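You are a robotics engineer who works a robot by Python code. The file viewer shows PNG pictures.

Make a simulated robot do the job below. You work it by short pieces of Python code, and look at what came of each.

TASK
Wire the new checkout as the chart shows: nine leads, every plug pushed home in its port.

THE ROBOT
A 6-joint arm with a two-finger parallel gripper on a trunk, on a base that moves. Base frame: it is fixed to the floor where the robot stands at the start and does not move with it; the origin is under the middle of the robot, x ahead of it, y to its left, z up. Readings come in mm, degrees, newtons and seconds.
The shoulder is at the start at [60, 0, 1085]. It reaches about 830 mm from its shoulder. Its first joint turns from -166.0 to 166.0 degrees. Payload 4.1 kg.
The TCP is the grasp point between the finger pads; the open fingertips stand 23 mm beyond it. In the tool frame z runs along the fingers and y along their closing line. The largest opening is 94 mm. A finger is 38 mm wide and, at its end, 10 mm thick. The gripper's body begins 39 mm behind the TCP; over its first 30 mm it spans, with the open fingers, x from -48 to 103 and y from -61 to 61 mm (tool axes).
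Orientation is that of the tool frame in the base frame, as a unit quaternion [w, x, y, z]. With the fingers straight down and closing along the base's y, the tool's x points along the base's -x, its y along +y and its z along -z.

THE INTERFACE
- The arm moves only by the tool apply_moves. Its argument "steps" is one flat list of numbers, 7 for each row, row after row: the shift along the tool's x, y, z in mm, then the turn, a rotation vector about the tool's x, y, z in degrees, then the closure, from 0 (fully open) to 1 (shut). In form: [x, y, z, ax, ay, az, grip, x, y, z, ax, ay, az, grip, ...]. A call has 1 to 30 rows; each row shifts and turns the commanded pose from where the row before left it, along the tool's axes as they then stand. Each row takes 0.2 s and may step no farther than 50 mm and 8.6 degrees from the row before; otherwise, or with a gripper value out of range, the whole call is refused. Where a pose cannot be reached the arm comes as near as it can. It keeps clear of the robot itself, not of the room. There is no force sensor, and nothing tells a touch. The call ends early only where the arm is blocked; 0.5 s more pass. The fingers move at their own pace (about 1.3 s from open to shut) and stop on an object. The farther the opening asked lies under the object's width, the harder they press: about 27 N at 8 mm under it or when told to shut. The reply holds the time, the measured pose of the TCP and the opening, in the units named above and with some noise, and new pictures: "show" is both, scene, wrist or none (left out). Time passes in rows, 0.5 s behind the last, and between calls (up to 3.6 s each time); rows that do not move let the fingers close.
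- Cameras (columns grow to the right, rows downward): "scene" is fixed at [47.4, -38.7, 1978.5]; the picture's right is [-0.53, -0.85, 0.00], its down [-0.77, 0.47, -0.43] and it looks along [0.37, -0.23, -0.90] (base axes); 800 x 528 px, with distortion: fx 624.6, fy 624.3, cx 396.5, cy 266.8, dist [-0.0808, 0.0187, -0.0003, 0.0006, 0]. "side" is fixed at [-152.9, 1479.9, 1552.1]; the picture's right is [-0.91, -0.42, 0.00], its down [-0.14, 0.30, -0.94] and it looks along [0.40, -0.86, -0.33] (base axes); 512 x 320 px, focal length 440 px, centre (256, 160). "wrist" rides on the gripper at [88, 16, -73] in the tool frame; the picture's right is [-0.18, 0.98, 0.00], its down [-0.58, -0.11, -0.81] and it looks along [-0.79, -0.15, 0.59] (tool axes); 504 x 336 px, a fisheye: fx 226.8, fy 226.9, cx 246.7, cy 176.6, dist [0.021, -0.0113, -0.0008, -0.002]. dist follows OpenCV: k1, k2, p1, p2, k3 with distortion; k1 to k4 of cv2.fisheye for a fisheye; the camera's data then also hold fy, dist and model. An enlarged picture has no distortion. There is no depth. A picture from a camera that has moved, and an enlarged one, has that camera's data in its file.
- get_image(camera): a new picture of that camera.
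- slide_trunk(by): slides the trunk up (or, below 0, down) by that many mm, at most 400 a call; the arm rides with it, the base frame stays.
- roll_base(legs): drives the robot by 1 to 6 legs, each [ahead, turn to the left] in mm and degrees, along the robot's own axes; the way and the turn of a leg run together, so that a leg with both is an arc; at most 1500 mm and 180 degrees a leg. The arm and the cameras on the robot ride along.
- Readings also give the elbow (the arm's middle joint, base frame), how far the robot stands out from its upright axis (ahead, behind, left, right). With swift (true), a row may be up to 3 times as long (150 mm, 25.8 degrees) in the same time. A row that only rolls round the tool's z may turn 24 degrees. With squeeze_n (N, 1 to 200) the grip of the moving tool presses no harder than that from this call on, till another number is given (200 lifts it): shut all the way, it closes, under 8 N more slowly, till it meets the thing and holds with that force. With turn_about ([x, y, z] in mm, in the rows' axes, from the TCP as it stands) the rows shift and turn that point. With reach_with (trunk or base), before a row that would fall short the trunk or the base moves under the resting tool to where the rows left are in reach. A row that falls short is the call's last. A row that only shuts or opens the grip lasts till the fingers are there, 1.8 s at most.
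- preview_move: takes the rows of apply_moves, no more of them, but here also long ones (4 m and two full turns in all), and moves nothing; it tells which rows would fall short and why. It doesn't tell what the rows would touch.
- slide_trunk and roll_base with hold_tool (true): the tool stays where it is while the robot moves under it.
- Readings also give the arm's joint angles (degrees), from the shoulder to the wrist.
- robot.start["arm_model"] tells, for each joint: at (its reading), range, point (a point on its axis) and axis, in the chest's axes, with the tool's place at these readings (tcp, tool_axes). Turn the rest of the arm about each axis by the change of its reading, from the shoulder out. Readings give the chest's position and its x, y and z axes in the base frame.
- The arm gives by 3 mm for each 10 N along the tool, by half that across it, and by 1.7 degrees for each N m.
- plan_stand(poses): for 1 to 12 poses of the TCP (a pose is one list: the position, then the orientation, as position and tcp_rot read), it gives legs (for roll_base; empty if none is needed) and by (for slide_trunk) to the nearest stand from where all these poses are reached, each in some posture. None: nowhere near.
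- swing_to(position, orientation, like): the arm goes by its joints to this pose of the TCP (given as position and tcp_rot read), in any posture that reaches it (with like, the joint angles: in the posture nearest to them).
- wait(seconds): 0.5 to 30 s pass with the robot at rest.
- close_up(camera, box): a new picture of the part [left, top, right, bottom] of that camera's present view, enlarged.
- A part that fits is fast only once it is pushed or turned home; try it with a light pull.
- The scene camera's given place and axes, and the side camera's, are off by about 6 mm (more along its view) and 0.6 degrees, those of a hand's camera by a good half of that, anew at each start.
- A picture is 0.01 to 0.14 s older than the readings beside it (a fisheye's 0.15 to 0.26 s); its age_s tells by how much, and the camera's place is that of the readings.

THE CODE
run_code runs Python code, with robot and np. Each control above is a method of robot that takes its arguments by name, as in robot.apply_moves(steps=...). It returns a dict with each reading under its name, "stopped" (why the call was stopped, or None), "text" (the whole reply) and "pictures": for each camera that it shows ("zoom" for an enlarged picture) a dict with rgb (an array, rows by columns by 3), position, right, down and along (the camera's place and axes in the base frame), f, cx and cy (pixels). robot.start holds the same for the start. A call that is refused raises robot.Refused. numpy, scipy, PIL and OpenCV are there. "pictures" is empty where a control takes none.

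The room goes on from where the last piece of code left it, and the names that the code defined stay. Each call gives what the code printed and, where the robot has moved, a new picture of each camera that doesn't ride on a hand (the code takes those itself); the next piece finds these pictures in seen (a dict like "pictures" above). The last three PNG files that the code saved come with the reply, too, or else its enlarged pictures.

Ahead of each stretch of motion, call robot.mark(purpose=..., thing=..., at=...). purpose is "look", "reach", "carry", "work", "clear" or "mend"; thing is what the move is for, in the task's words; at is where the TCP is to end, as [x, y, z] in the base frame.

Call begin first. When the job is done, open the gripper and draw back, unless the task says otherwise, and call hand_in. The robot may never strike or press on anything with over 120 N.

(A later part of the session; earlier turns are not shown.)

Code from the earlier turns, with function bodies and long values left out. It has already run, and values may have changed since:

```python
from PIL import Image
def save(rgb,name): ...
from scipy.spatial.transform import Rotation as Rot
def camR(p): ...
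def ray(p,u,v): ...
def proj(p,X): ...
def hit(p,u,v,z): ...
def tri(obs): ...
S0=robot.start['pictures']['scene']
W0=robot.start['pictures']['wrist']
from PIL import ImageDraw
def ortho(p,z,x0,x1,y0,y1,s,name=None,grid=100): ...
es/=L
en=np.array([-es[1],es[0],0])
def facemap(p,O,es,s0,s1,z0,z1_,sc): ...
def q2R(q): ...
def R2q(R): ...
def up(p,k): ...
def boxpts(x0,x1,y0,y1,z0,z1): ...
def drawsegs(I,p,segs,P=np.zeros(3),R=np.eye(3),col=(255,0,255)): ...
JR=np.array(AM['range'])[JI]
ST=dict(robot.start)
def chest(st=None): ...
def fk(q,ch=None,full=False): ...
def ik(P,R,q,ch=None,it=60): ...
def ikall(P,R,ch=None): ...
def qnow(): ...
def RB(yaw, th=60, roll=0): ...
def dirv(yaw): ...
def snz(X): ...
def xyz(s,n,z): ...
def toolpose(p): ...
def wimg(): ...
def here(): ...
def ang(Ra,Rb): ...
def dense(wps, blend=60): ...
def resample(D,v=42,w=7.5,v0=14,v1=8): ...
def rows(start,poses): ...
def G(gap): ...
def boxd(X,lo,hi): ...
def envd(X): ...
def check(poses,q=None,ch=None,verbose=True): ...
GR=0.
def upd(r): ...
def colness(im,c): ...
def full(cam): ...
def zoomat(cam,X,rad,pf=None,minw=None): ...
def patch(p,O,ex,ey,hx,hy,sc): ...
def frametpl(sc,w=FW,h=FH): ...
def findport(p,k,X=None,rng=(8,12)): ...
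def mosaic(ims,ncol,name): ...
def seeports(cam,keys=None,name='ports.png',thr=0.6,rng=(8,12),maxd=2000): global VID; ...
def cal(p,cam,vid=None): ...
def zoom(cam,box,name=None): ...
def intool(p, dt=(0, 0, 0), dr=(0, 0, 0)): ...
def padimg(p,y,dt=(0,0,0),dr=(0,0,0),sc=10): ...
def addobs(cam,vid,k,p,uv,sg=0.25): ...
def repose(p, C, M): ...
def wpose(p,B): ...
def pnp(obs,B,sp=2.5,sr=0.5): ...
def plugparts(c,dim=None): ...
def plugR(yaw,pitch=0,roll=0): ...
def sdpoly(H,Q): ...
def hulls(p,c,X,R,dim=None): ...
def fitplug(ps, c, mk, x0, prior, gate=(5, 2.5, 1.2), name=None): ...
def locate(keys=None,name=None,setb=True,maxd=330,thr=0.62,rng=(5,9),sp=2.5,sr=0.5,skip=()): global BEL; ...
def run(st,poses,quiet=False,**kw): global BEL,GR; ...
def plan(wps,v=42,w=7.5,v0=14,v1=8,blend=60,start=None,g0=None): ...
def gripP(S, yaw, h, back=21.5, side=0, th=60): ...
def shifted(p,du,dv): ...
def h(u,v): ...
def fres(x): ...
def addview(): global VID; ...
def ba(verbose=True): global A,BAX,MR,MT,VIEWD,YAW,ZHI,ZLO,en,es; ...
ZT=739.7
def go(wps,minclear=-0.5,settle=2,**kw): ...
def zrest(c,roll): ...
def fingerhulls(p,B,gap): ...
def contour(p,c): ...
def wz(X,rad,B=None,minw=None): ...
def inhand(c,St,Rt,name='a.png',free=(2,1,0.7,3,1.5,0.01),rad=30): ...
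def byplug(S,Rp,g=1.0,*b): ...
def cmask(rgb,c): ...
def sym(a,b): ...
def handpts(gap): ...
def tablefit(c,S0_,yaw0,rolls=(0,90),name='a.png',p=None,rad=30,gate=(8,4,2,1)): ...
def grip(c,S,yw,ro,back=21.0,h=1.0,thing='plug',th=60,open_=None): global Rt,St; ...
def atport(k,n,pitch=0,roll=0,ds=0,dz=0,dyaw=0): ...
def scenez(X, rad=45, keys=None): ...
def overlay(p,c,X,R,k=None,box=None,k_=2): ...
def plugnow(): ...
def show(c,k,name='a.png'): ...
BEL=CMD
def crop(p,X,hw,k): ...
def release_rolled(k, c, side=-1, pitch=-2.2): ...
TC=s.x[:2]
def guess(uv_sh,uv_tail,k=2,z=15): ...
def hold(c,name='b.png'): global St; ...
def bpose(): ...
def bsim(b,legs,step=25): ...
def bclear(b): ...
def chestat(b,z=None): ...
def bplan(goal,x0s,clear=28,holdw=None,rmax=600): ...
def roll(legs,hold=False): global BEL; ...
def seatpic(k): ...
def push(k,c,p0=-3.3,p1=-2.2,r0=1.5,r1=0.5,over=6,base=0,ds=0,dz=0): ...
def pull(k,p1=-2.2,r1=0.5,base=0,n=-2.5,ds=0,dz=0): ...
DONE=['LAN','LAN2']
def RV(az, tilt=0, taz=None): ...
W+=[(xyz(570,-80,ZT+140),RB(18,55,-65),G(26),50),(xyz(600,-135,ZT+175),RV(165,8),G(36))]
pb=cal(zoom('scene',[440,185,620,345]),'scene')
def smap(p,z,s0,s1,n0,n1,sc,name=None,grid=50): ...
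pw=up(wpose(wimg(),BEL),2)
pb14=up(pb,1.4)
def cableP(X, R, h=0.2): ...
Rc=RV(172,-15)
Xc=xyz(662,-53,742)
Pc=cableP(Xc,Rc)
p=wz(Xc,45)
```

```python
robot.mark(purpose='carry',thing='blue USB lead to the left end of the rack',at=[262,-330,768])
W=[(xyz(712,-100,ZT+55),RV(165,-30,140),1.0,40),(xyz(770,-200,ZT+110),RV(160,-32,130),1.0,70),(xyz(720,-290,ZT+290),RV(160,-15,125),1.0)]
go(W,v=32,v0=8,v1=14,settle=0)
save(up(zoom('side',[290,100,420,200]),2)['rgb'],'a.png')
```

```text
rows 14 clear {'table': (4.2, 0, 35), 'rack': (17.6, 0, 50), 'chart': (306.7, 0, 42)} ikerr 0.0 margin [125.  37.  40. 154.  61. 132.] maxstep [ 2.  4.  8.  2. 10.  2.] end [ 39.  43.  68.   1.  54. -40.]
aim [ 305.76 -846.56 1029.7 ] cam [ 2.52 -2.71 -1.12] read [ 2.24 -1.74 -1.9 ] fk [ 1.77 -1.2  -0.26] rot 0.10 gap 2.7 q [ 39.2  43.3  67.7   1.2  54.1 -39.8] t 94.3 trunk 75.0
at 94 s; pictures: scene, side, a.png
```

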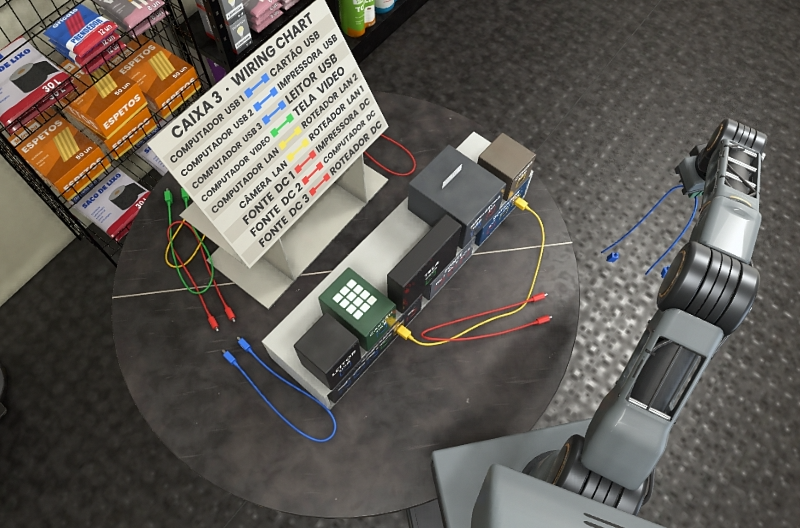

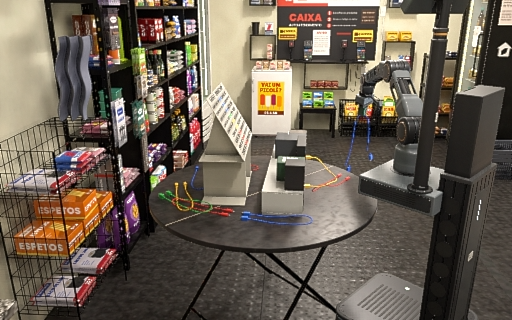

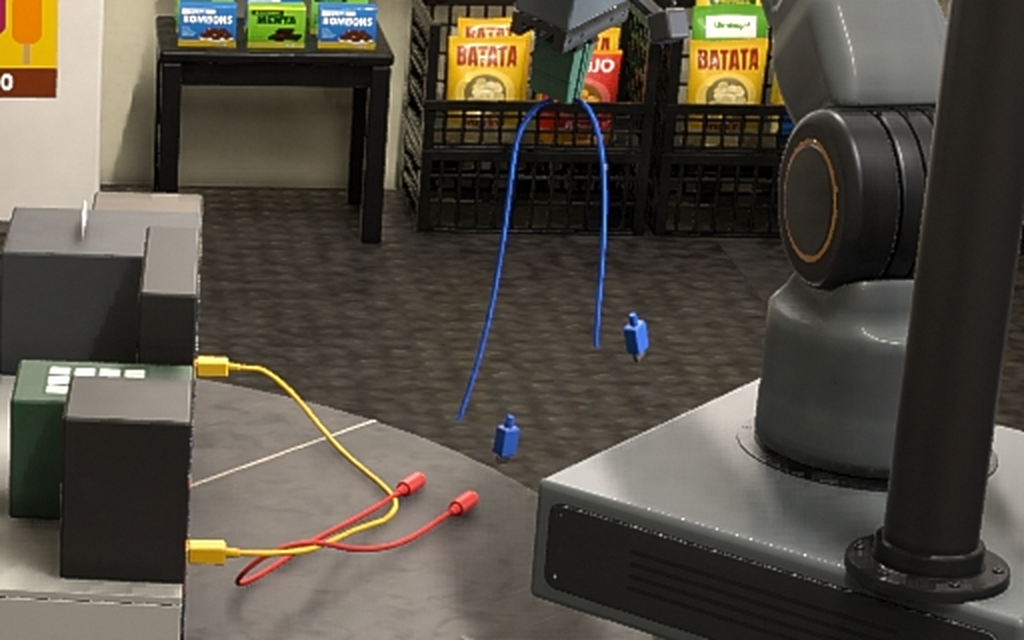

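```python
upd(robot.wait(seconds=2.0))
pz=up(zoom('side',[320,100,420,180]),2); save(pz['rgb'],'a.png')
```

```text
at 100 s; pictures: scene, side, a.png
```

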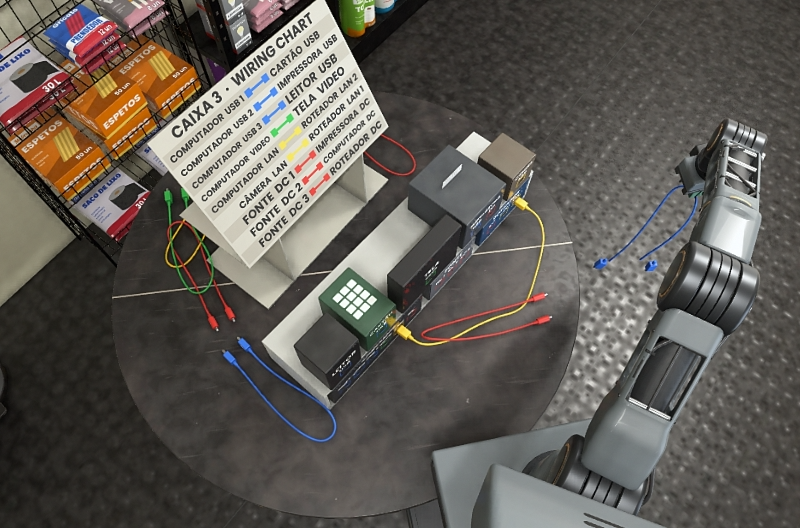

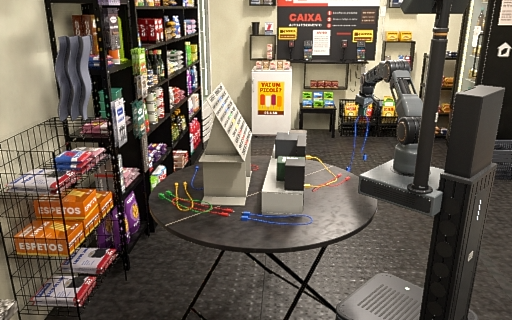

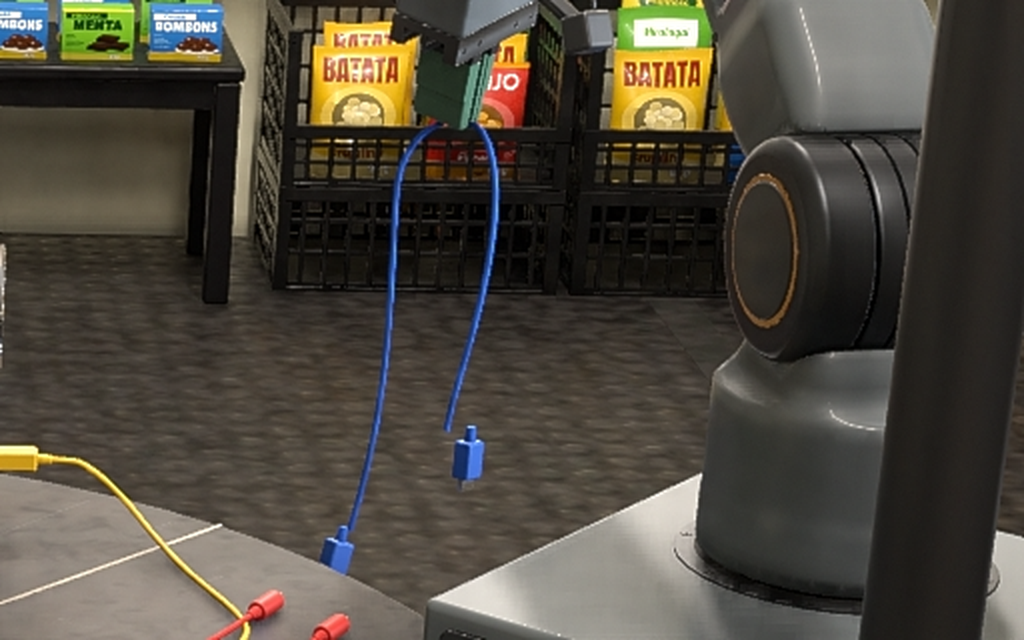

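```python
W=[(np.array([285,-640,1195.]),RV(172,-5),1.0,130),(np.array([262,-120,1195.]),RV(180,0),1.0,100),(np.array([255,35,1125.]),RV(180),1.0,40),(np.array([255,20,1082.]),RV(180),1.0,30),(np.array([256,-60,1030.]),RV(180),1.0,50),(np.array([260,-270,815.]),RV(180),1.0,40),(np.array([262,-325,769.]),RV(180),1.0)]
go(W,v=34,v0=8,v1=8,settle=0)
pb=cal(zoom('scene',[210,350,460,515]),'scene'); save(up(pb,1.3)['rgb'],'a.png')
```

```text
rows 45 clear {'table': (6.3, 44, 0), 'rack': (80.0, 37, 50), 'chart': (314.0, 35, 50)} ikerr 0.0 margin [ 91.  66.   6. 161.  36. 119.] maxstep [7. 5. 6. 1. 5. 6.] end [-19.  44. 137.   0.  -1.  -1.]
aim [ 262. -325.  769.] cam [ 0.69 86.01 82.87] read [-0.1 86.4 82. ] fk [-0.68 86.42 83.33] rot 0.12 gap 2.7 q [-37.1  26.3 140.5   0.6  13.1  16.6] t 113.3 trunk 75.0
at 113 s; pictures: scene, side, a.png
```

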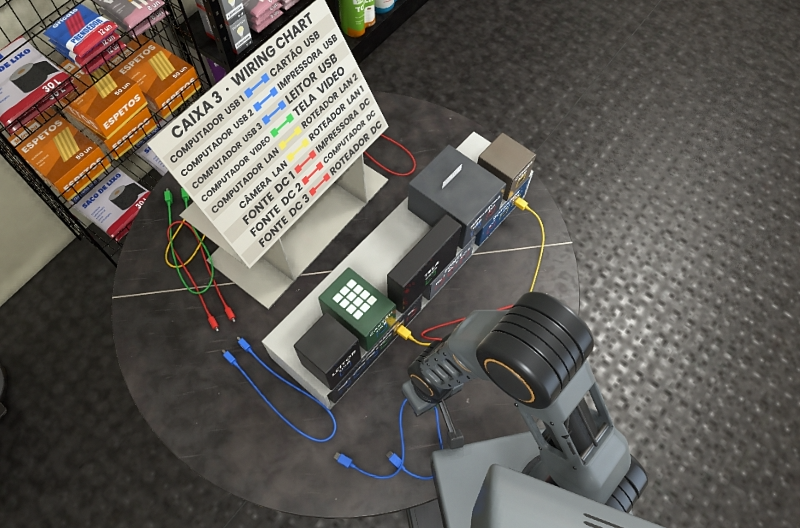

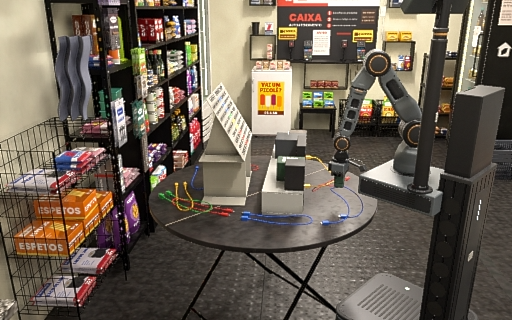

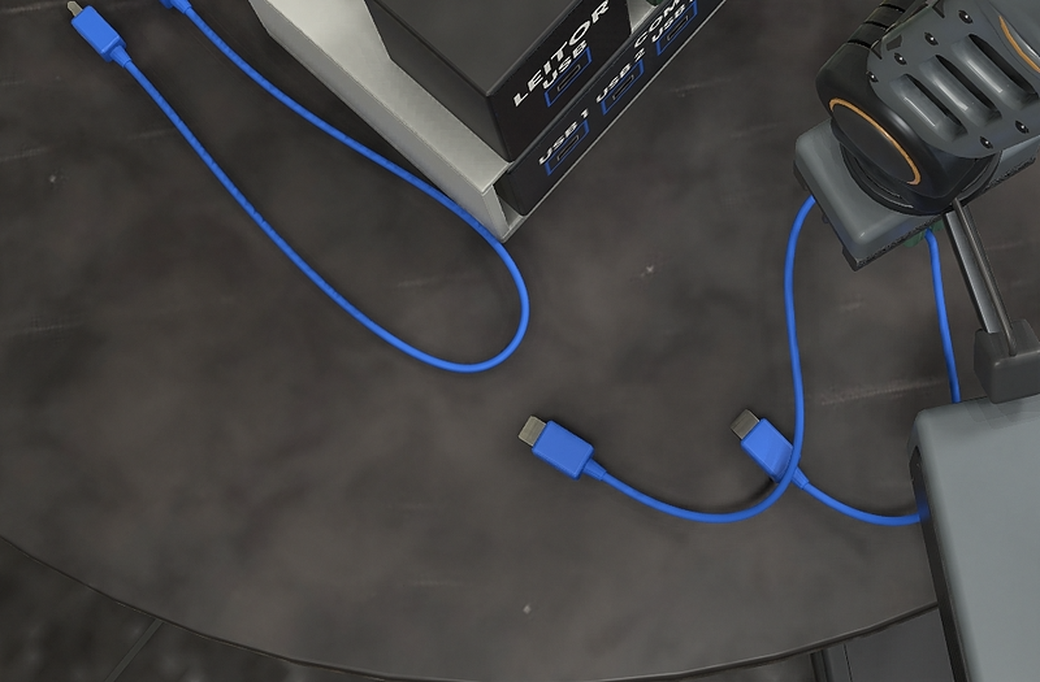

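```python
print(ST['text']); print([k for k in ST])
save(up(zoom('side',[300,165,386,235]),2)['rgb'],'a.png')
```

```text
time: 113.3
position: [261.9, -238.6, 851.0]
tcp_rot: [0.0, 0.001, 1.0, 0.002]
finger_gap: 2.7
joint angles: [-37.1, 26.3, 0.0, 140.5, 0.6, 13.1, 16.6]
elbow: [155.6, -271.9, 1347.4]
out of reach, approached as far as the arm can: row 18 (row 18: the arm would meet the robot's body; short by 21.0 mm and 0.0 degrees)
joints allow a turn about the tool's z of: [0.0, -190.0]
trunk travel left (down, up): [-515.0, 75.0]
robot x, y, heading: [-64.9, -301.3, -20.0]
stands out: [340.0, 260.0, 268.0, 268.0]
chest position: [-65.6, -301.7, 1085.1]
chest axes: [[0.9398, -0.3417, 0.0001], [0.3417, 0.9398, -0.0001], [-0.0001, 0.0001, 1.0]]
['stopped', 'text', 'time', 'position', 'tcp_rot', 'finger_gap', 'joint angles', 'elbow', 'trunk travel left (down, up)', 'robot x, y, heading', 'stands out', 'chest position', 'chest axes', 'pictures', 'arm_model', "joints allow a turn about the tool's z of", 'out of reach, approached as far as the arm can']
at 115 s; pictures: a.png
```

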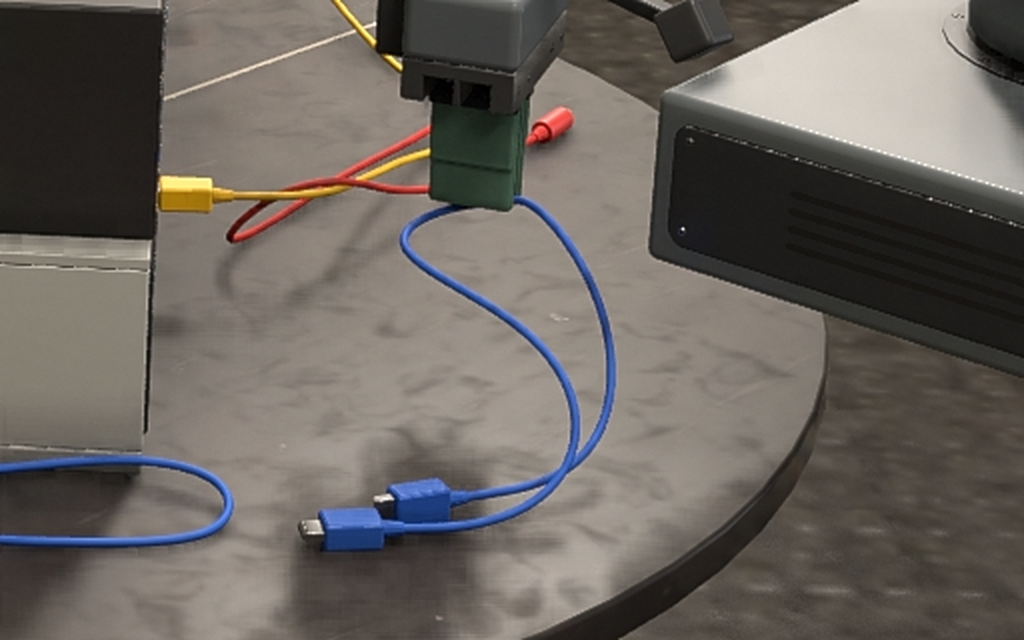

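```python
_envd=envd
def check(poses,q=None,ch=None,verbose=True):
    q=qnow() if q is None else q; worst={}; qs=[]; emax=0; C,CR=ch or chest()
    for k,(P,R,g) in enumerate(poses):
        q,e=ik(P,R,q,ch); qs.append(q); emax=max(emax,e)
        H=handpts(94*(1-g)); X=P+H[:,:3]@R.T; rad=H[:,3]
        _,_,pts,_=fk(q,ch,True); el,wr=pts[2],pts[4]; nh=len(X)+6
        arm=np.vstack([np.linspace(wr,pts[3],6),np.linspace(el,pts[1],6)]); X=np.vstack([X,arm]); rad=np.r_[rad,[45]*6,[60]*6]
        D=_envd(X); Y=(X[:nh]-C)@CR
        D['self']=np.r_[np.minimum.reduce([boxd(Y,(-130,-112,-245),(174,180,-165)),np.maximum(np.linalg.norm(Y[:,:2]-[60,0],axis=1)-80,np.abs(Y[:,2]+60)-130),np.linalg.norm(Y[:,:2]-[-70,130],axis=1)-35])-10,[999]*6]
        for n,d in D.items():
            d=d-rad; i=d.argmin()
            if n not in worst or d[i]<worst[n][0]: worst[n]=(round(float(d[i]),1),k,int(i))
    qs=np.array(qs); mar=np.minimum(qs-JR[:,0],JR[:,1]-qs).min(0); dq=np.abs(np.diff(qs,axis=0)).max(0) if len(qs)>1 else 0
    if verbose: print('rows',len(poses),'clear',{k:v for k,v in worst.items() if v[0]<60},'ikerr %.1f'%emax,'margin',np.round(mar),'maxstep',np.round(dq),'end',np.round(qs[-1]))
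    return qs,worst,mar.min(),emax
class Short(Exception): pass
def run(st,poses,quiet=False,**kw):
    global GR,BEL
    cur=st; n=int(np.ceil(len(poses)/30)); k=int(np.ceil(len(poses)/n))
    for i in range(0,len(poses),k):
        part=poses[i:i+k]; r=robot.apply_moves(steps=rows(cur,part),**kw); upd(r); cur=part[-1]; GR=float(part[-1][2]); BEL=(cur[0],cur[1])
        if r['stopped'] or 'out of reach' in r['text']:
            BEL=here(); print(r['text']); raise Short()
    P,R=here(); e=(np.array(ST['position'])+P+fk(qnow())[0])/3-cur[0]
    if not quiet: print('aim',cur[0],'off',e,'rot %.2f'%ang(R,cur[1]),'gap',ST['finger_gap'],'q',qnow(),'t',ST['time'])
    return r
def resync():
    global BEL
    P,R=here(); Pf,Rf=fk(qnow()); BEL=((np.array(ST['position'])-[0.6,0,1]+P+Pf-[0.8,0,0.3])/3,Rot.from_matrix([R,q2R(ST['tcp_rot'])]).mean().as_matrix()); return BEL
resync()
go([(np.array([278,-270,825.]),RV(185),1.0,30),(np.array([288,-305,770.]),RV(190),1.0)],v=22,v0=8,v1=6,settle=0)
robot.mark(purpose='clear',thing='blue USB lead',at=[300,-280,900])
run(BEL,[(BEL[0],BEL[1],G(22))],quiet=True)
go([(BEL[0]+[4,2,60],RV(185),G(26),40),(np.array([305,-270,960.]),RV(175),G(30))],v=40,v0=10,v1=20,settle=0)
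pb=cal(zoom('scene',[260,350,500,510]),'scene'); save(up(pb,1.3)['rgb'],'a.png')
save(up(zoom('side',[290,180,376,235]),2)['rgb'],'b.png')
```

```text
rows 7 clear {'table': (7.3, 6, 0), 'self': (-4.3, 0, 52)} ikerr 0.0 margin [129.  73.   7. 163. 103. 158.] maxstep [3. 4. 1. 0. 2. 5.] end [-23.  45. 133.  -0.   3.  -7.]
Traceback (most recent call last):
  File "code66", line 33, in <module>
    go([(np.array([278,-270,825.]),RV(185),1.0,30),(np.array([288,-305,770.]),RV(190),1.0)],v=22,v0=8,v1=6,settle=0)
    ~~^^^^^^^^^^^^^^^^^^^^^^^^^^^^^^^^^^^^^^^^^^^^^^^^^^^^^^^^^^^^^^^^^^^^^^^^^^^^^^^^^^^^^^^^^^^^^^^^^^^^^^^^^^^^^^
  File "code33", line 7, in go
    assert min(v[0] for v in worst.values())>minclear, 'clearance'
           ^^^^^^^^^^^^^^^^^^^^^^^^^^^^^^^^^^^^^^^^^^
AssertionError: clearance
at 115 s; pictures: none, as the robot has not moved
```

```python
go([(np.array([288,-262,835.]),RV(182),1.0,25),(np.array([295,-300,770.]),RV(185),1.0)],v=22,v0=8,v1=6,settle=0,minclear=-3)
robot.mark(purpose='clear',thing='blue USB lead',at=[305,-270,960])
run(BEL,[(BEL[0],BEL[1],G(22))],quiet=True)
go([(BEL[0]+[4,2,60],RV(183),G(26),40),(np.array([305,-270,960.]),RV(175),G(30))],v=40,v0=10,v1=20,settle=0)
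pb=cal(zoom('scene',[260,350,500,510]),'scene'); save(up(pb,1.3)['rgb'],'a.png')
save(up(zoom('side',[290,180,376,235]),2)['rgb'],'b.png')
```

```text
rows 7 clear {'table': (7.3, 6, 0), 'self': (-1.4, 0, 52)} ikerr 0.0 margin [129.  73.   8. 163. 102. 158.] maxstep [3. 4. 2. 0. 3. 3.] end [-24.  45. 131.  -0.   4.  -1.]
aim [ 295. -300.  770.] off [-1.51  1.97  0.15] rot 0.24 gap 2.7 q [-24.5  44.7 131.6   1.8   3.5  -2.4] t 116.5
rows 6 clear {'table': (25.2, 0, 0), 'self': (43.3, 0, 52)} ikerr 0.0 margin [135.  77.  12. 164.  79. 158.] maxstep [1. 8. 2. 0. 7. 4.] end [-29.  10. 134.  -0.  36.  14.]
aim [ 305. -270.  960.] off [-2.4   0.23  0.29] rot 0.40 gap 29.8 q [-29.8   9.3 134.2  -0.4  36.3  15. ] t 119.0
at 119 s; pictures: scene, side, a.png, b.png
```

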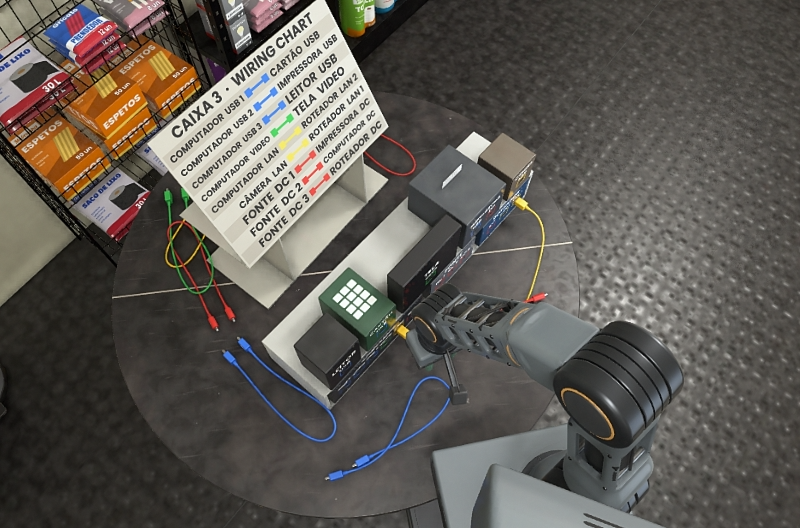

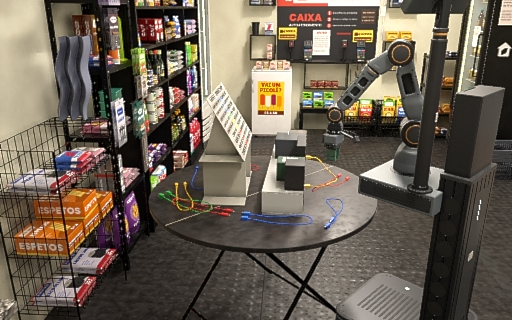

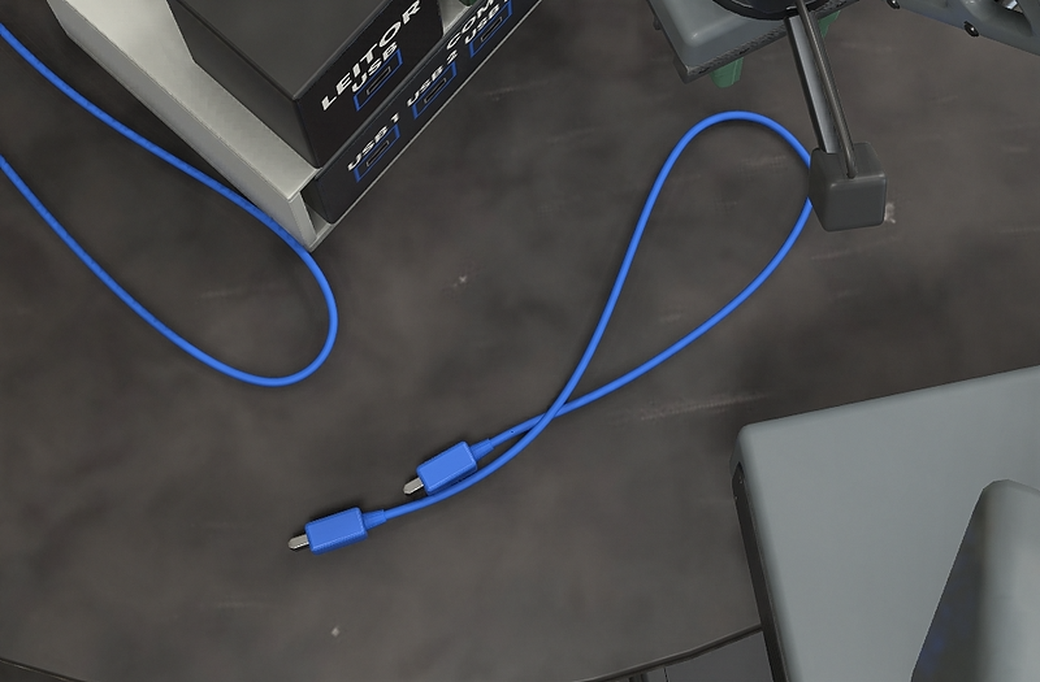

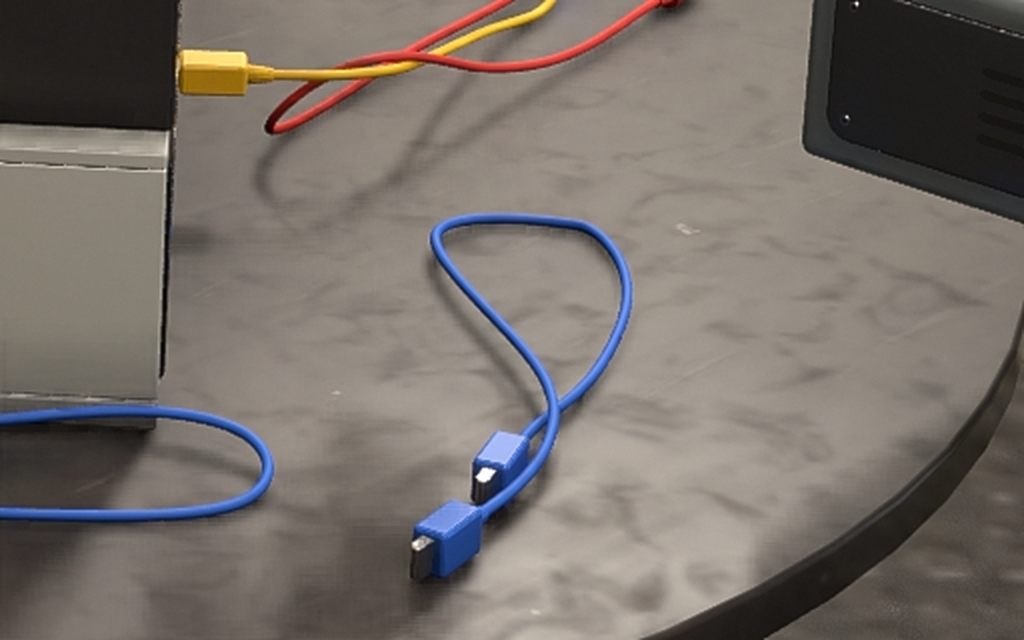

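```python
pw=up(W0,2)
for n,uv in[('cab corner',(755,125)),('cab corner2',(765,200)),('cab far',(900,68)),('bin',(725,190)),('bin2',(790,290)),('wall',(600,305)),('basket',(548,262))]: print(n,hit(pw,*uv,0))
ortho(up(W0,2),0,-300,1700,0,1800,0.45,'a.png',200)
for uv in[(5,410),(0,370),(78,238),(0,305),(105,262)]: print(hit(S0,*uv,0))
```

```text
cab corner [822.49 989.6    0.  ]
cab corner2 [1114.83 1083.5     0.  ]
cab far [ 562.99 1538.64    0.  ]
bin [1065.96  918.54    0.  ]
bin2 [1600.   1338.76    0.  ]
wall [1575.57  480.63    0.  ]
basket [1312.35  295.53    0.  ]
[1090.39  821.51    0.  ]
[1232.82  795.76   -0.  ]
[1574.39  392.1    -0.  ]
[1467.3   726.36    0.  ]
[1425.75  339.13    0.  ]
at 119 s; pictures: a.png
```

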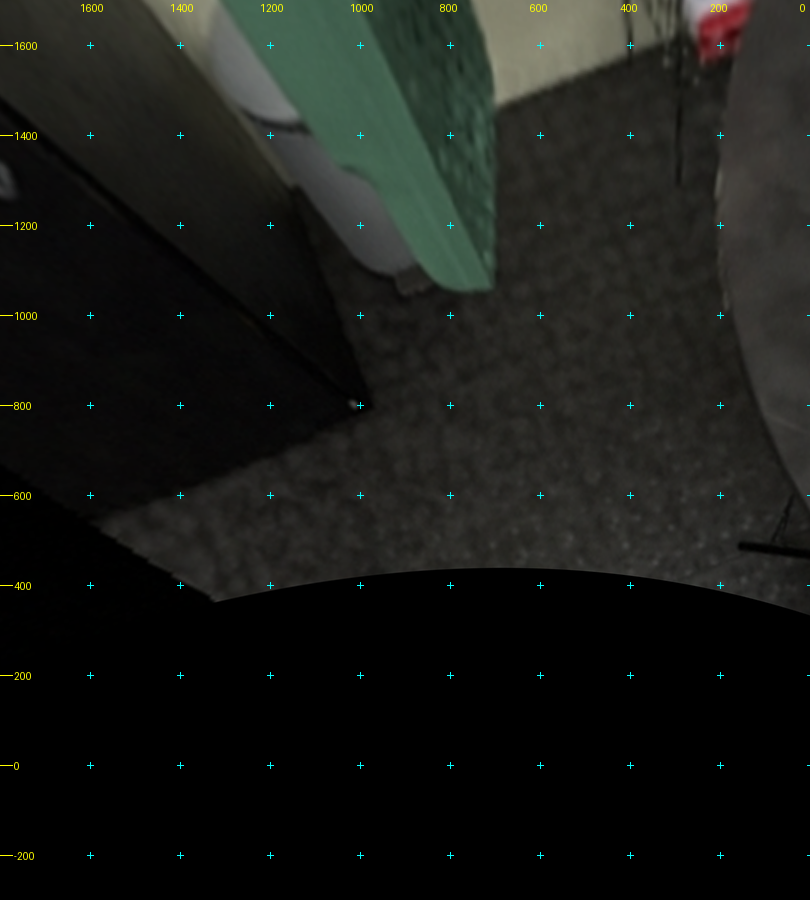

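```python
OBST=np.array([(800,975),(700,1200),(950,1020),(1050,900),(1090,800),(1230,780),(1290,295),(1350,100),(1400,-100.)])
_bclear=bclear
def bclear(b):
    c,s=np.cos(np.radians(b[2])),np.sin(np.radians(b[2])); M=np.array([[c,-s],[s,c]])
    return min(_bclear(b),boxd((OBST-b[:2])@M,(-255,-268),(255,268)).min()-30)
for legs in([[0,98],[570,0],[560,-100],[290,0]],[[0,100],[560,0],[600,-106],[270,0]],[[0,100],[540,0],[900,-122]],[[0,98],[600,0],[520,-102],[330,0]]):
    Pth=bsim(bpose(),legs); c=[bclear(b) for b in Pth]; print(legs,Pth[-1],round(min(c)),Pth[np.argmin(c)],round(min(c[25:])))
```

```text
[[0, 98], [570, 0], [560, -100], [290, 0]] [756.64 378.45 -22.  ] 8 [ -64.9 -301.3   19.2] 28
[[0, 100], [560, 0], [600, -106], [270, 0]] [736.68 367.06 -26.  ] 1 [736.68 367.06 -26.  ] 1
[[0, 100], [540, 0], [900, -122]] [728.04 471.24 -42.  ] 3 [ -64.9 -301.3   18.1] 62
[[0, 98], [600, 0], [520, -102], [330, 0]] [765.96 357.54 -24.  ] 7 [765.96 357.54 -24.  ] 7
at 119 s; pictures: none, as the robot has not moved
```

```python
legs=[[-90,96],[650,0],[580,-98],[330,0]]
Pth=bsim(bpose(),legs); c=[bclear(b) for b in Pth]; print(legs,Pth[-1],round(min(c)),Pth[np.argmin(c)],round(min(c[25:])))
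assert min(c)>20
robot.mark(purpose='reach',thing='blue USB lead behind the chart',at=[920,-140,764])
roll(legs); resync()
save(up(wimg(),2)['rgb'],'a.png')
```

```text
[[-90, 96], [650, 0], [580, -98], [330, 0]] [783.96 400.7  -22.  ] 26 [-100.24 -300.81   18.4 ] 58
base [779.9 392.8 -21.9] chest [778.8, 392.7, 1085.4] tool [1148.87  412.2   959.23] [1147.3, 412.6, 960.8] [1148.27  412.69  961.33] moved [843.87 682.2   -0.77] q [-29.9   9.4 134.1  -0.4  36.3  15. ] t 133.3
at 133 s; pictures: scene, side, a.png
```

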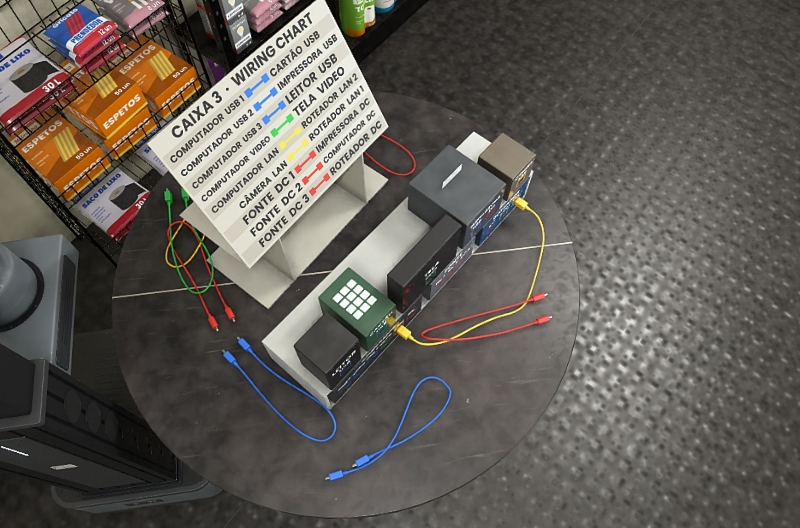

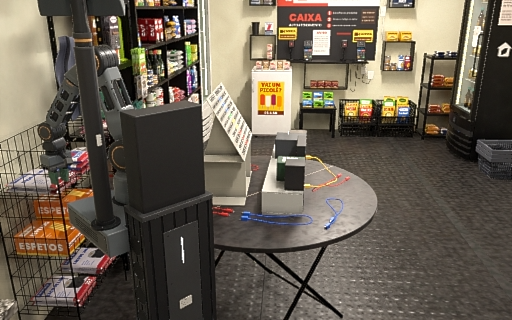

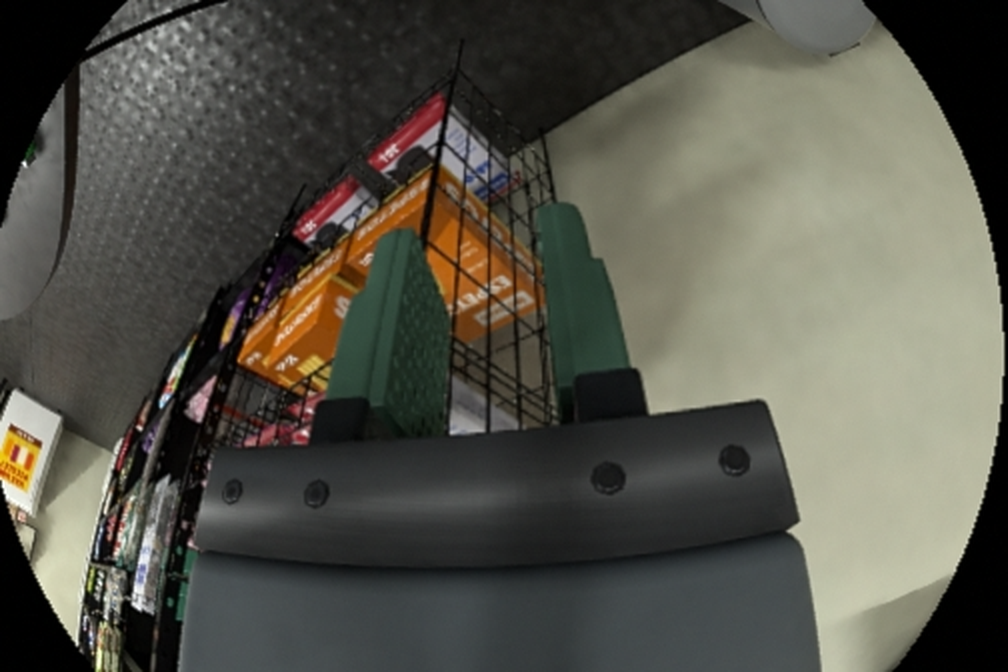

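```python
W=[(np.array([1110,130,965.]),RV(140),G(30),120),(np.array([965,-70,915.]),RV(105,-6),G(36))]
go(W,v=42,v0=14,v1=8)
save(up(wimg(),2)['rgb'],'a.png')
```

```text
rows 15 clear {} ikerr 0.0 margin [113.  85.  11. 163.  78. 158.] maxstep [8. 3. 3. 0. 1. 3.] end [ 51.  33. 108.  -0.  33.   2.]
aim [965. -70. 915.] off [ 1.01 -1.11 -0.78] rot 0.25 gap 36.1 q [ 51.3  32.9 107.6  -0.2  33.6   1.9] t 137.1
at 137 s; pictures: scene, side, a.png
```

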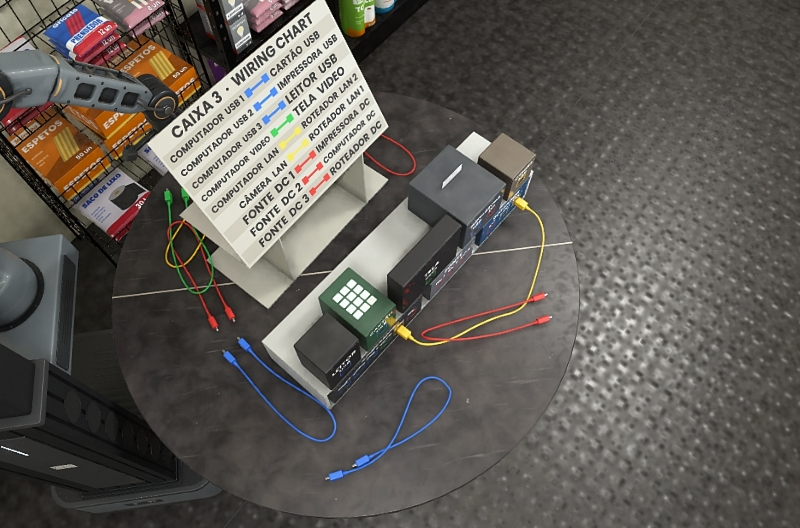

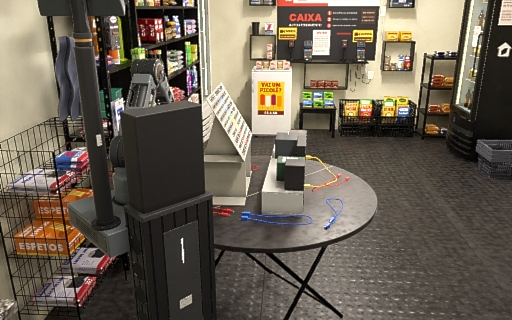

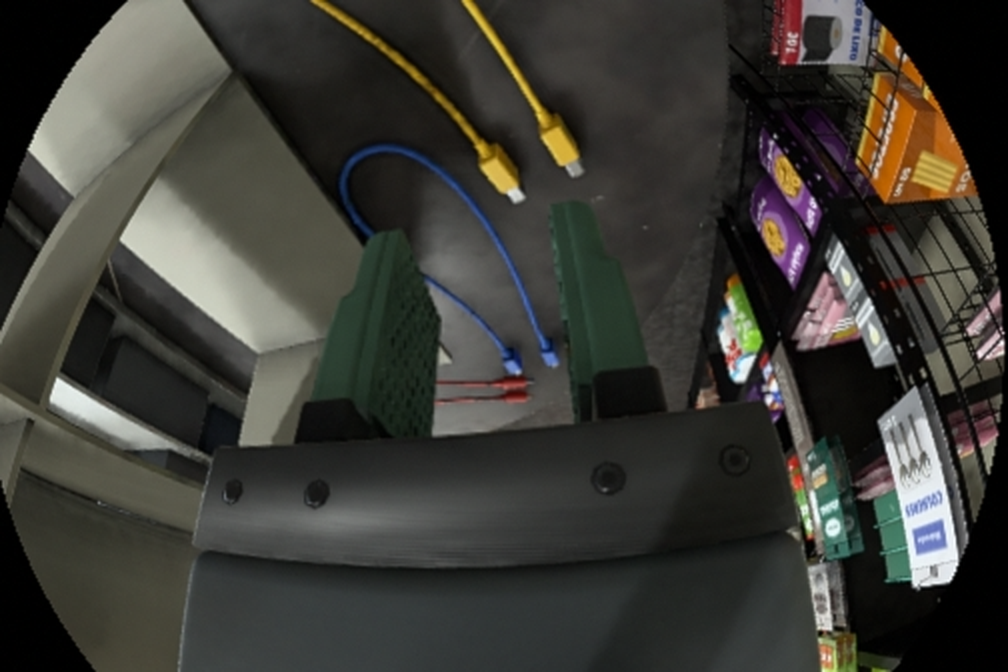

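```python
pw=up(wpose(wimg(),BEL),2)
pz=wpose(zoom('wrist',[130,0,330,215]),BEL)
ortho(up(pz,2),742,800,1150,-560,-20,1.8,'a.png',50)
for n,uv,z in[('plate edge',(187,0),744),('wall foot',(232,72),744),('plate edge2',(370,245),744),('plate far',(452,362),744),('shelf corner',(48,408),925),('red1',(526,382),747),('red1 tail',(492,384),747),('red2',(527,398),747),('red2 tail',(495,398),747)]:
    X=hit(pw,*uv,z); print(n,X,snz(X))
pr=wpose(zoom('wrist',[215,165,285,210]),BEL); save(pr['rgb'],'b.png')
```

```text
plate edge [810.77 -21.83 744.  ] [ 89.92 443.63 744.  ]
wall foot [826.9  -71.75 744.  ] [142.38 443.67 744.  ]
plate edge2 [ 889.75 -216.94  744.  ] [299.85 458.96 744.  ]
plate far [ 948.77 -388.59  744.  ] [481.33 462.49 744.  ]
shelf corner [ 774.47 -115.59  925.  ] [168.03 380.32 925.  ]
red1 [1030.88 -426.6   747.  ] [542.69 528.98 747.  ]
red1 tail [ 993.14 -432.26  747.  ] [536.51 491.32 747.  ]
red2 [1037.72 -468.99  747.  ] [585.14 522.49 747.  ]
red2 tail [ 999.17 -469.45  747.  ] [573.75 485.66 747.  ]
at 137 s; pictures: a.png, b.png
```

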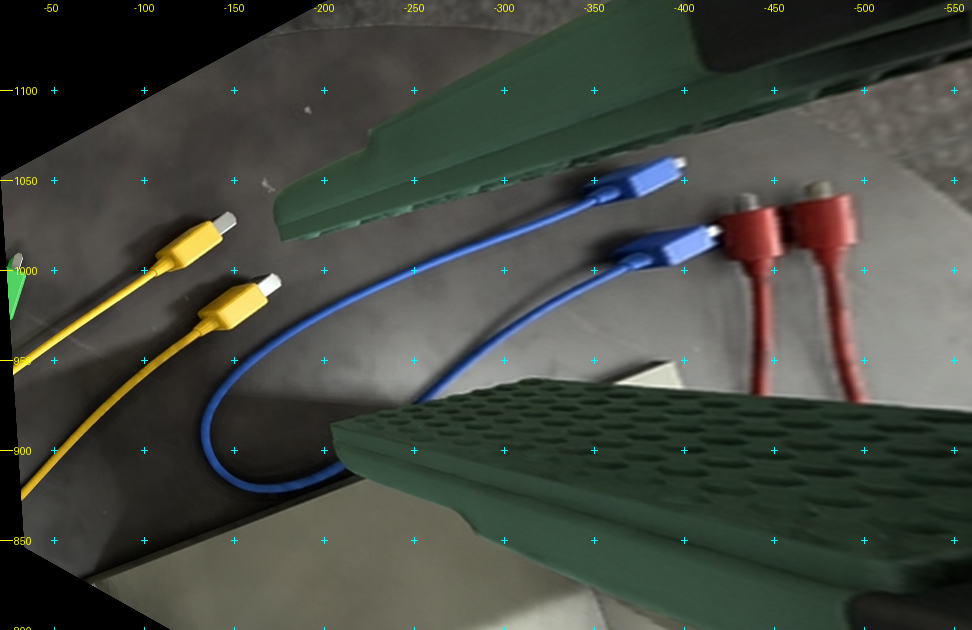

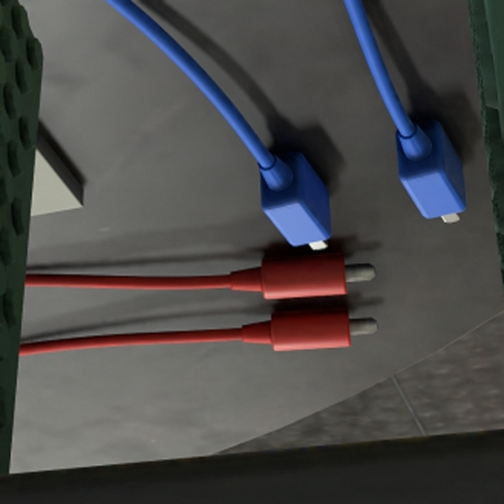

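```python
def _envd(X):
    Y=np.atleast_2d(snz(X)); d={}
    d['table']=np.maximum(X[:,2]-ZT,np.linalg.norm(X[:,:2]-TC,axis=1)-517)
    d['rack']=np.minimum.reduce([boxd(Y,(0,0,700),(667,175,846)),boxd(Y,(17,0,800),(101,88,957)),boxd(Y,(117,0,800),(201,128,936)),boxd(Y,(220,0,800),(390,58,978)),boxd(Y,(408,0,800),(540,148,950)),boxd(Y,(564,0,800),(650,88,933))])
    ds=[boxd(Y,(135,280,700),(420,455,930)),boxd(Y,(62,275,700),(485,462,747)),boxd(Y,(62,250,915),(485,455,940))]
    for f in np.linspace(0,1,12): ds.append(boxd(Y,(58,240+f*165,925),(490,450-f*25,955+f*265)))
    d['chart']=np.minimum.reduce(ds); return d
Rc=RV(-18,-10,30); Xc=np.array([922,-137,742.]); Pc=cableP(Xc,Rc,0.4)
W=[(np.array([945,-120,850.]),RV(20,-8,40),G(30),50),(Pc+[3,2,45],Rc,G(26),25),(Pc,Rc,G(22))]
robot.mark(purpose='reach',thing='blue USB lead behind the chart',at=list(Pc))
go(W,v=40,w=8.3,v1=3,settle=0)
run(BEL,[(BEL[0],BEL[1],1.0)]*2)
p=wz(Xc,60); save(p['rgb'],'a.png')
```

```text
rows 18 clear {'table': (-2.3, 17, 9), 'chart': (14.3, 17, 38)} ikerr 0.0 margin [109.  57.  39. 145.  80.  35.] maxstep [0. 3. 2. 2. 1. 9.] end [ 55.  61.  87. -19.  30. 137.]
Traceback (most recent call last):
  File "code73", line 12, in <module>
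    go(W,v=40,w=8.3,v1=3,settle=0)
    ~~^^^^^^^^^^^^^^^^^^^^^^^^^^^^
  File "code33", line 7, in go
    assert min(v[0] for v in worst.values())>minclear, 'clearance'
           ^^^^^^^^^^^^^^^^^^^^^^^^^^^^^^^^^^^^^^^^^^
AssertionError: clearance
at 137 s; pictures: none, as the robot has not moved
```

```python
Rc=RV(-15,-11); Pc=cableP(Xc,Rc,0.4)
W=[(np.array([945,-120,850.]),RV(20,-8),G(30),50),(Pc+[3,0,45],Rc,G(26),25),(Pc,Rc,G(22))]
robot.mark(purpose='reach',thing='blue USB lead behind the chart',at=list(Pc))
go(W,v=40,w=8.3,v1=3,settle=0)
run(BEL,[(BEL[0],BEL[1],1.0)]*2)
p=wz(Xc,60); save(p['rgb'],'a.png')
```

```text
rows 18 clear {'table': (0.4, 17, 8), 'chart': (9.9, 17, 50)} ikerr 0.0 margin [108.  54.  39. 149.  70.  43.] maxstep [ 1.  4.  2.  2.  2. 10.] end [ 56.  64.  79. -15.  42. 129.]
aim [ 914.44 -134.97  766.3 ] off [ 0.35  0.96 -0.04] rot 0.22 gap 27.2 q [ 55.4  64.   79.4 -14.3  42.8 128.6] t 141.4
aim [ 914.44 -134.97  766.3 ] off [ 0.24  1.08 -0.06] rot 0.23 gap 2.7 q [ 55.4  64.   79.4 -14.3  42.8 128.6] t 142.4
at 142 s; pictures: scene, side, a.png
```

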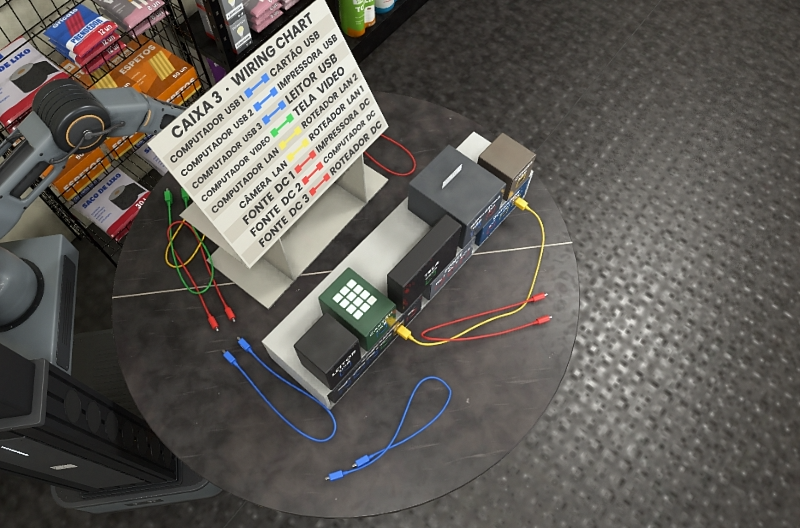

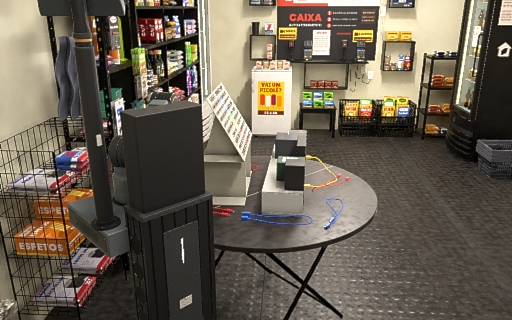

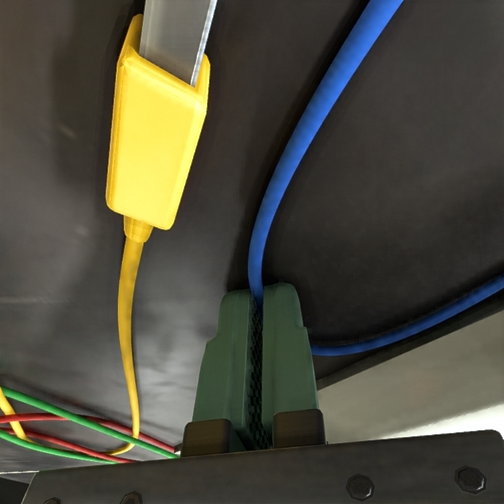

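```python
robot.mark(purpose='carry',thing='blue USB lead to the left side of the table',at=list(xyz(-122,5,769)))
W=[(np.array([945,-150,860.]),RV(-15,-8),1.0,60),(np.array([975,-195,1060.]),RV(-18,-4),1.0,40),(np.array([965,-150,1140.]),RV(-22),1.0,50),(np.array([915,90,1140.]),RV(-50),1.0,110),(xyz(-125,420,1125),RV(-72),1.0,40),(xyz(-125,380,1068),RV(-75),1.0,30),(xyz(-124,120,815),RV(-88),1.0,50),(xyz(-124,5,770),RV(-98),1.0)]
st,poses=plan(W,v=30,v0=8,v1=8); qs,worst,mar,em=check(poses)
print(robot.preview_move(steps=rows(st,poses[1::2]))['text'])
```

```text
rows 48 clear {'table': (7.3, 47, 0), 'rack': (28.1, 44, 52), 'chart': (12.9, 0, 50)} ikerr 0.0 margin [ 39.  42.   9. 150.  35.  20.] maxstep [ 7.  6. 10.  2.  5.  4.] end [125.  76.  51.   0.  52. 130.]
every row is in reach
at 142 s; pictures: scene, side
```

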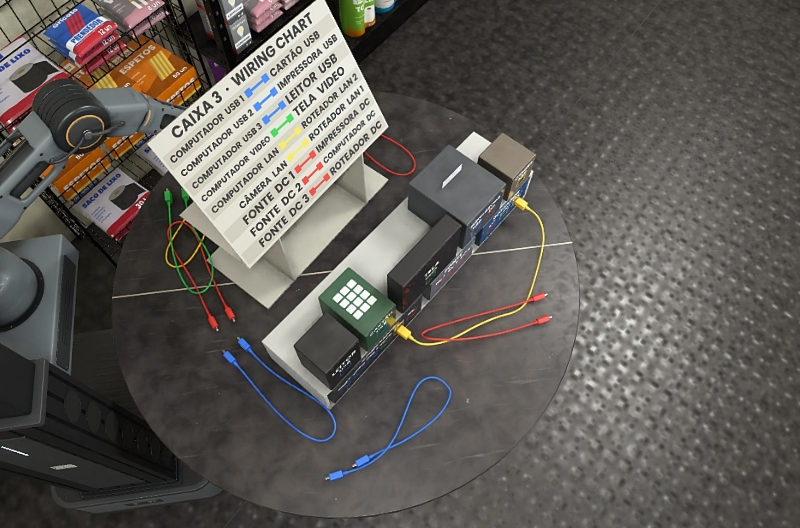

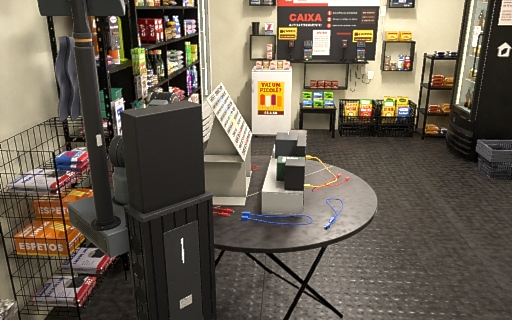

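```python
go([W[0],W[1],(np.array([968,-170,1135.]),RV(-22),1.0)],v=34,v0=8,v1=8,settle=0)
go([(np.array([915,90,1140.]),RV(-50),1.0,110),(xyz(-135,420,1120),RV(-72),1.0,40),(xyz(-135,380,1066),RV(-75),1.0,30),(xyz(-134,120,815),RV(-88),1.0,50),(xyz(-132,5,770),RV(-98),1.0)],v=36,v0=8,v1=9,settle=0)
pb=cal(zoom('scene',[110,270,350,460]),'scene'); save(up(pb,1.3)['rgb'],'a.png')
```

```text
rows 14 clear {'table': (13.1, 0, 8), 'chart': (12.8, 0, 50)} ikerr 0.0 margin [109.  56.  56. 150.  31.  44.] maxstep [1. 3. 5. 2. 5. 1.] end [ 54.  37.  59.  -0.  84. 126.]
aim [ 968. -170. 1135.] off [ 2.38 -1.3  -1.83] rot 0.47 gap 2.7 q [ 53.8  37.8  58.1  -0.2  84.4 125.9] t 145.7
rows 30 clear {'table': (7.3, 29, 0), 'rack': (36.1, 27, 52), 'chart': (43.6, 11, 52)} ikerr 0.0 margin [ 38.  42.   8. 164.  33.  20.] maxstep [ 9.  7. 11.  0.  6.  6.] end [126.  76.  52.   0.  52. 130.]
aim [325.22  54.86 770.  ] off [1.91 0.05 2.33] rot 0.12 gap 3.0 q [126.   75.   53.5   0.   51.5 129.9] t 152.6
at 153 s; pictures: scene, side, a.png
```

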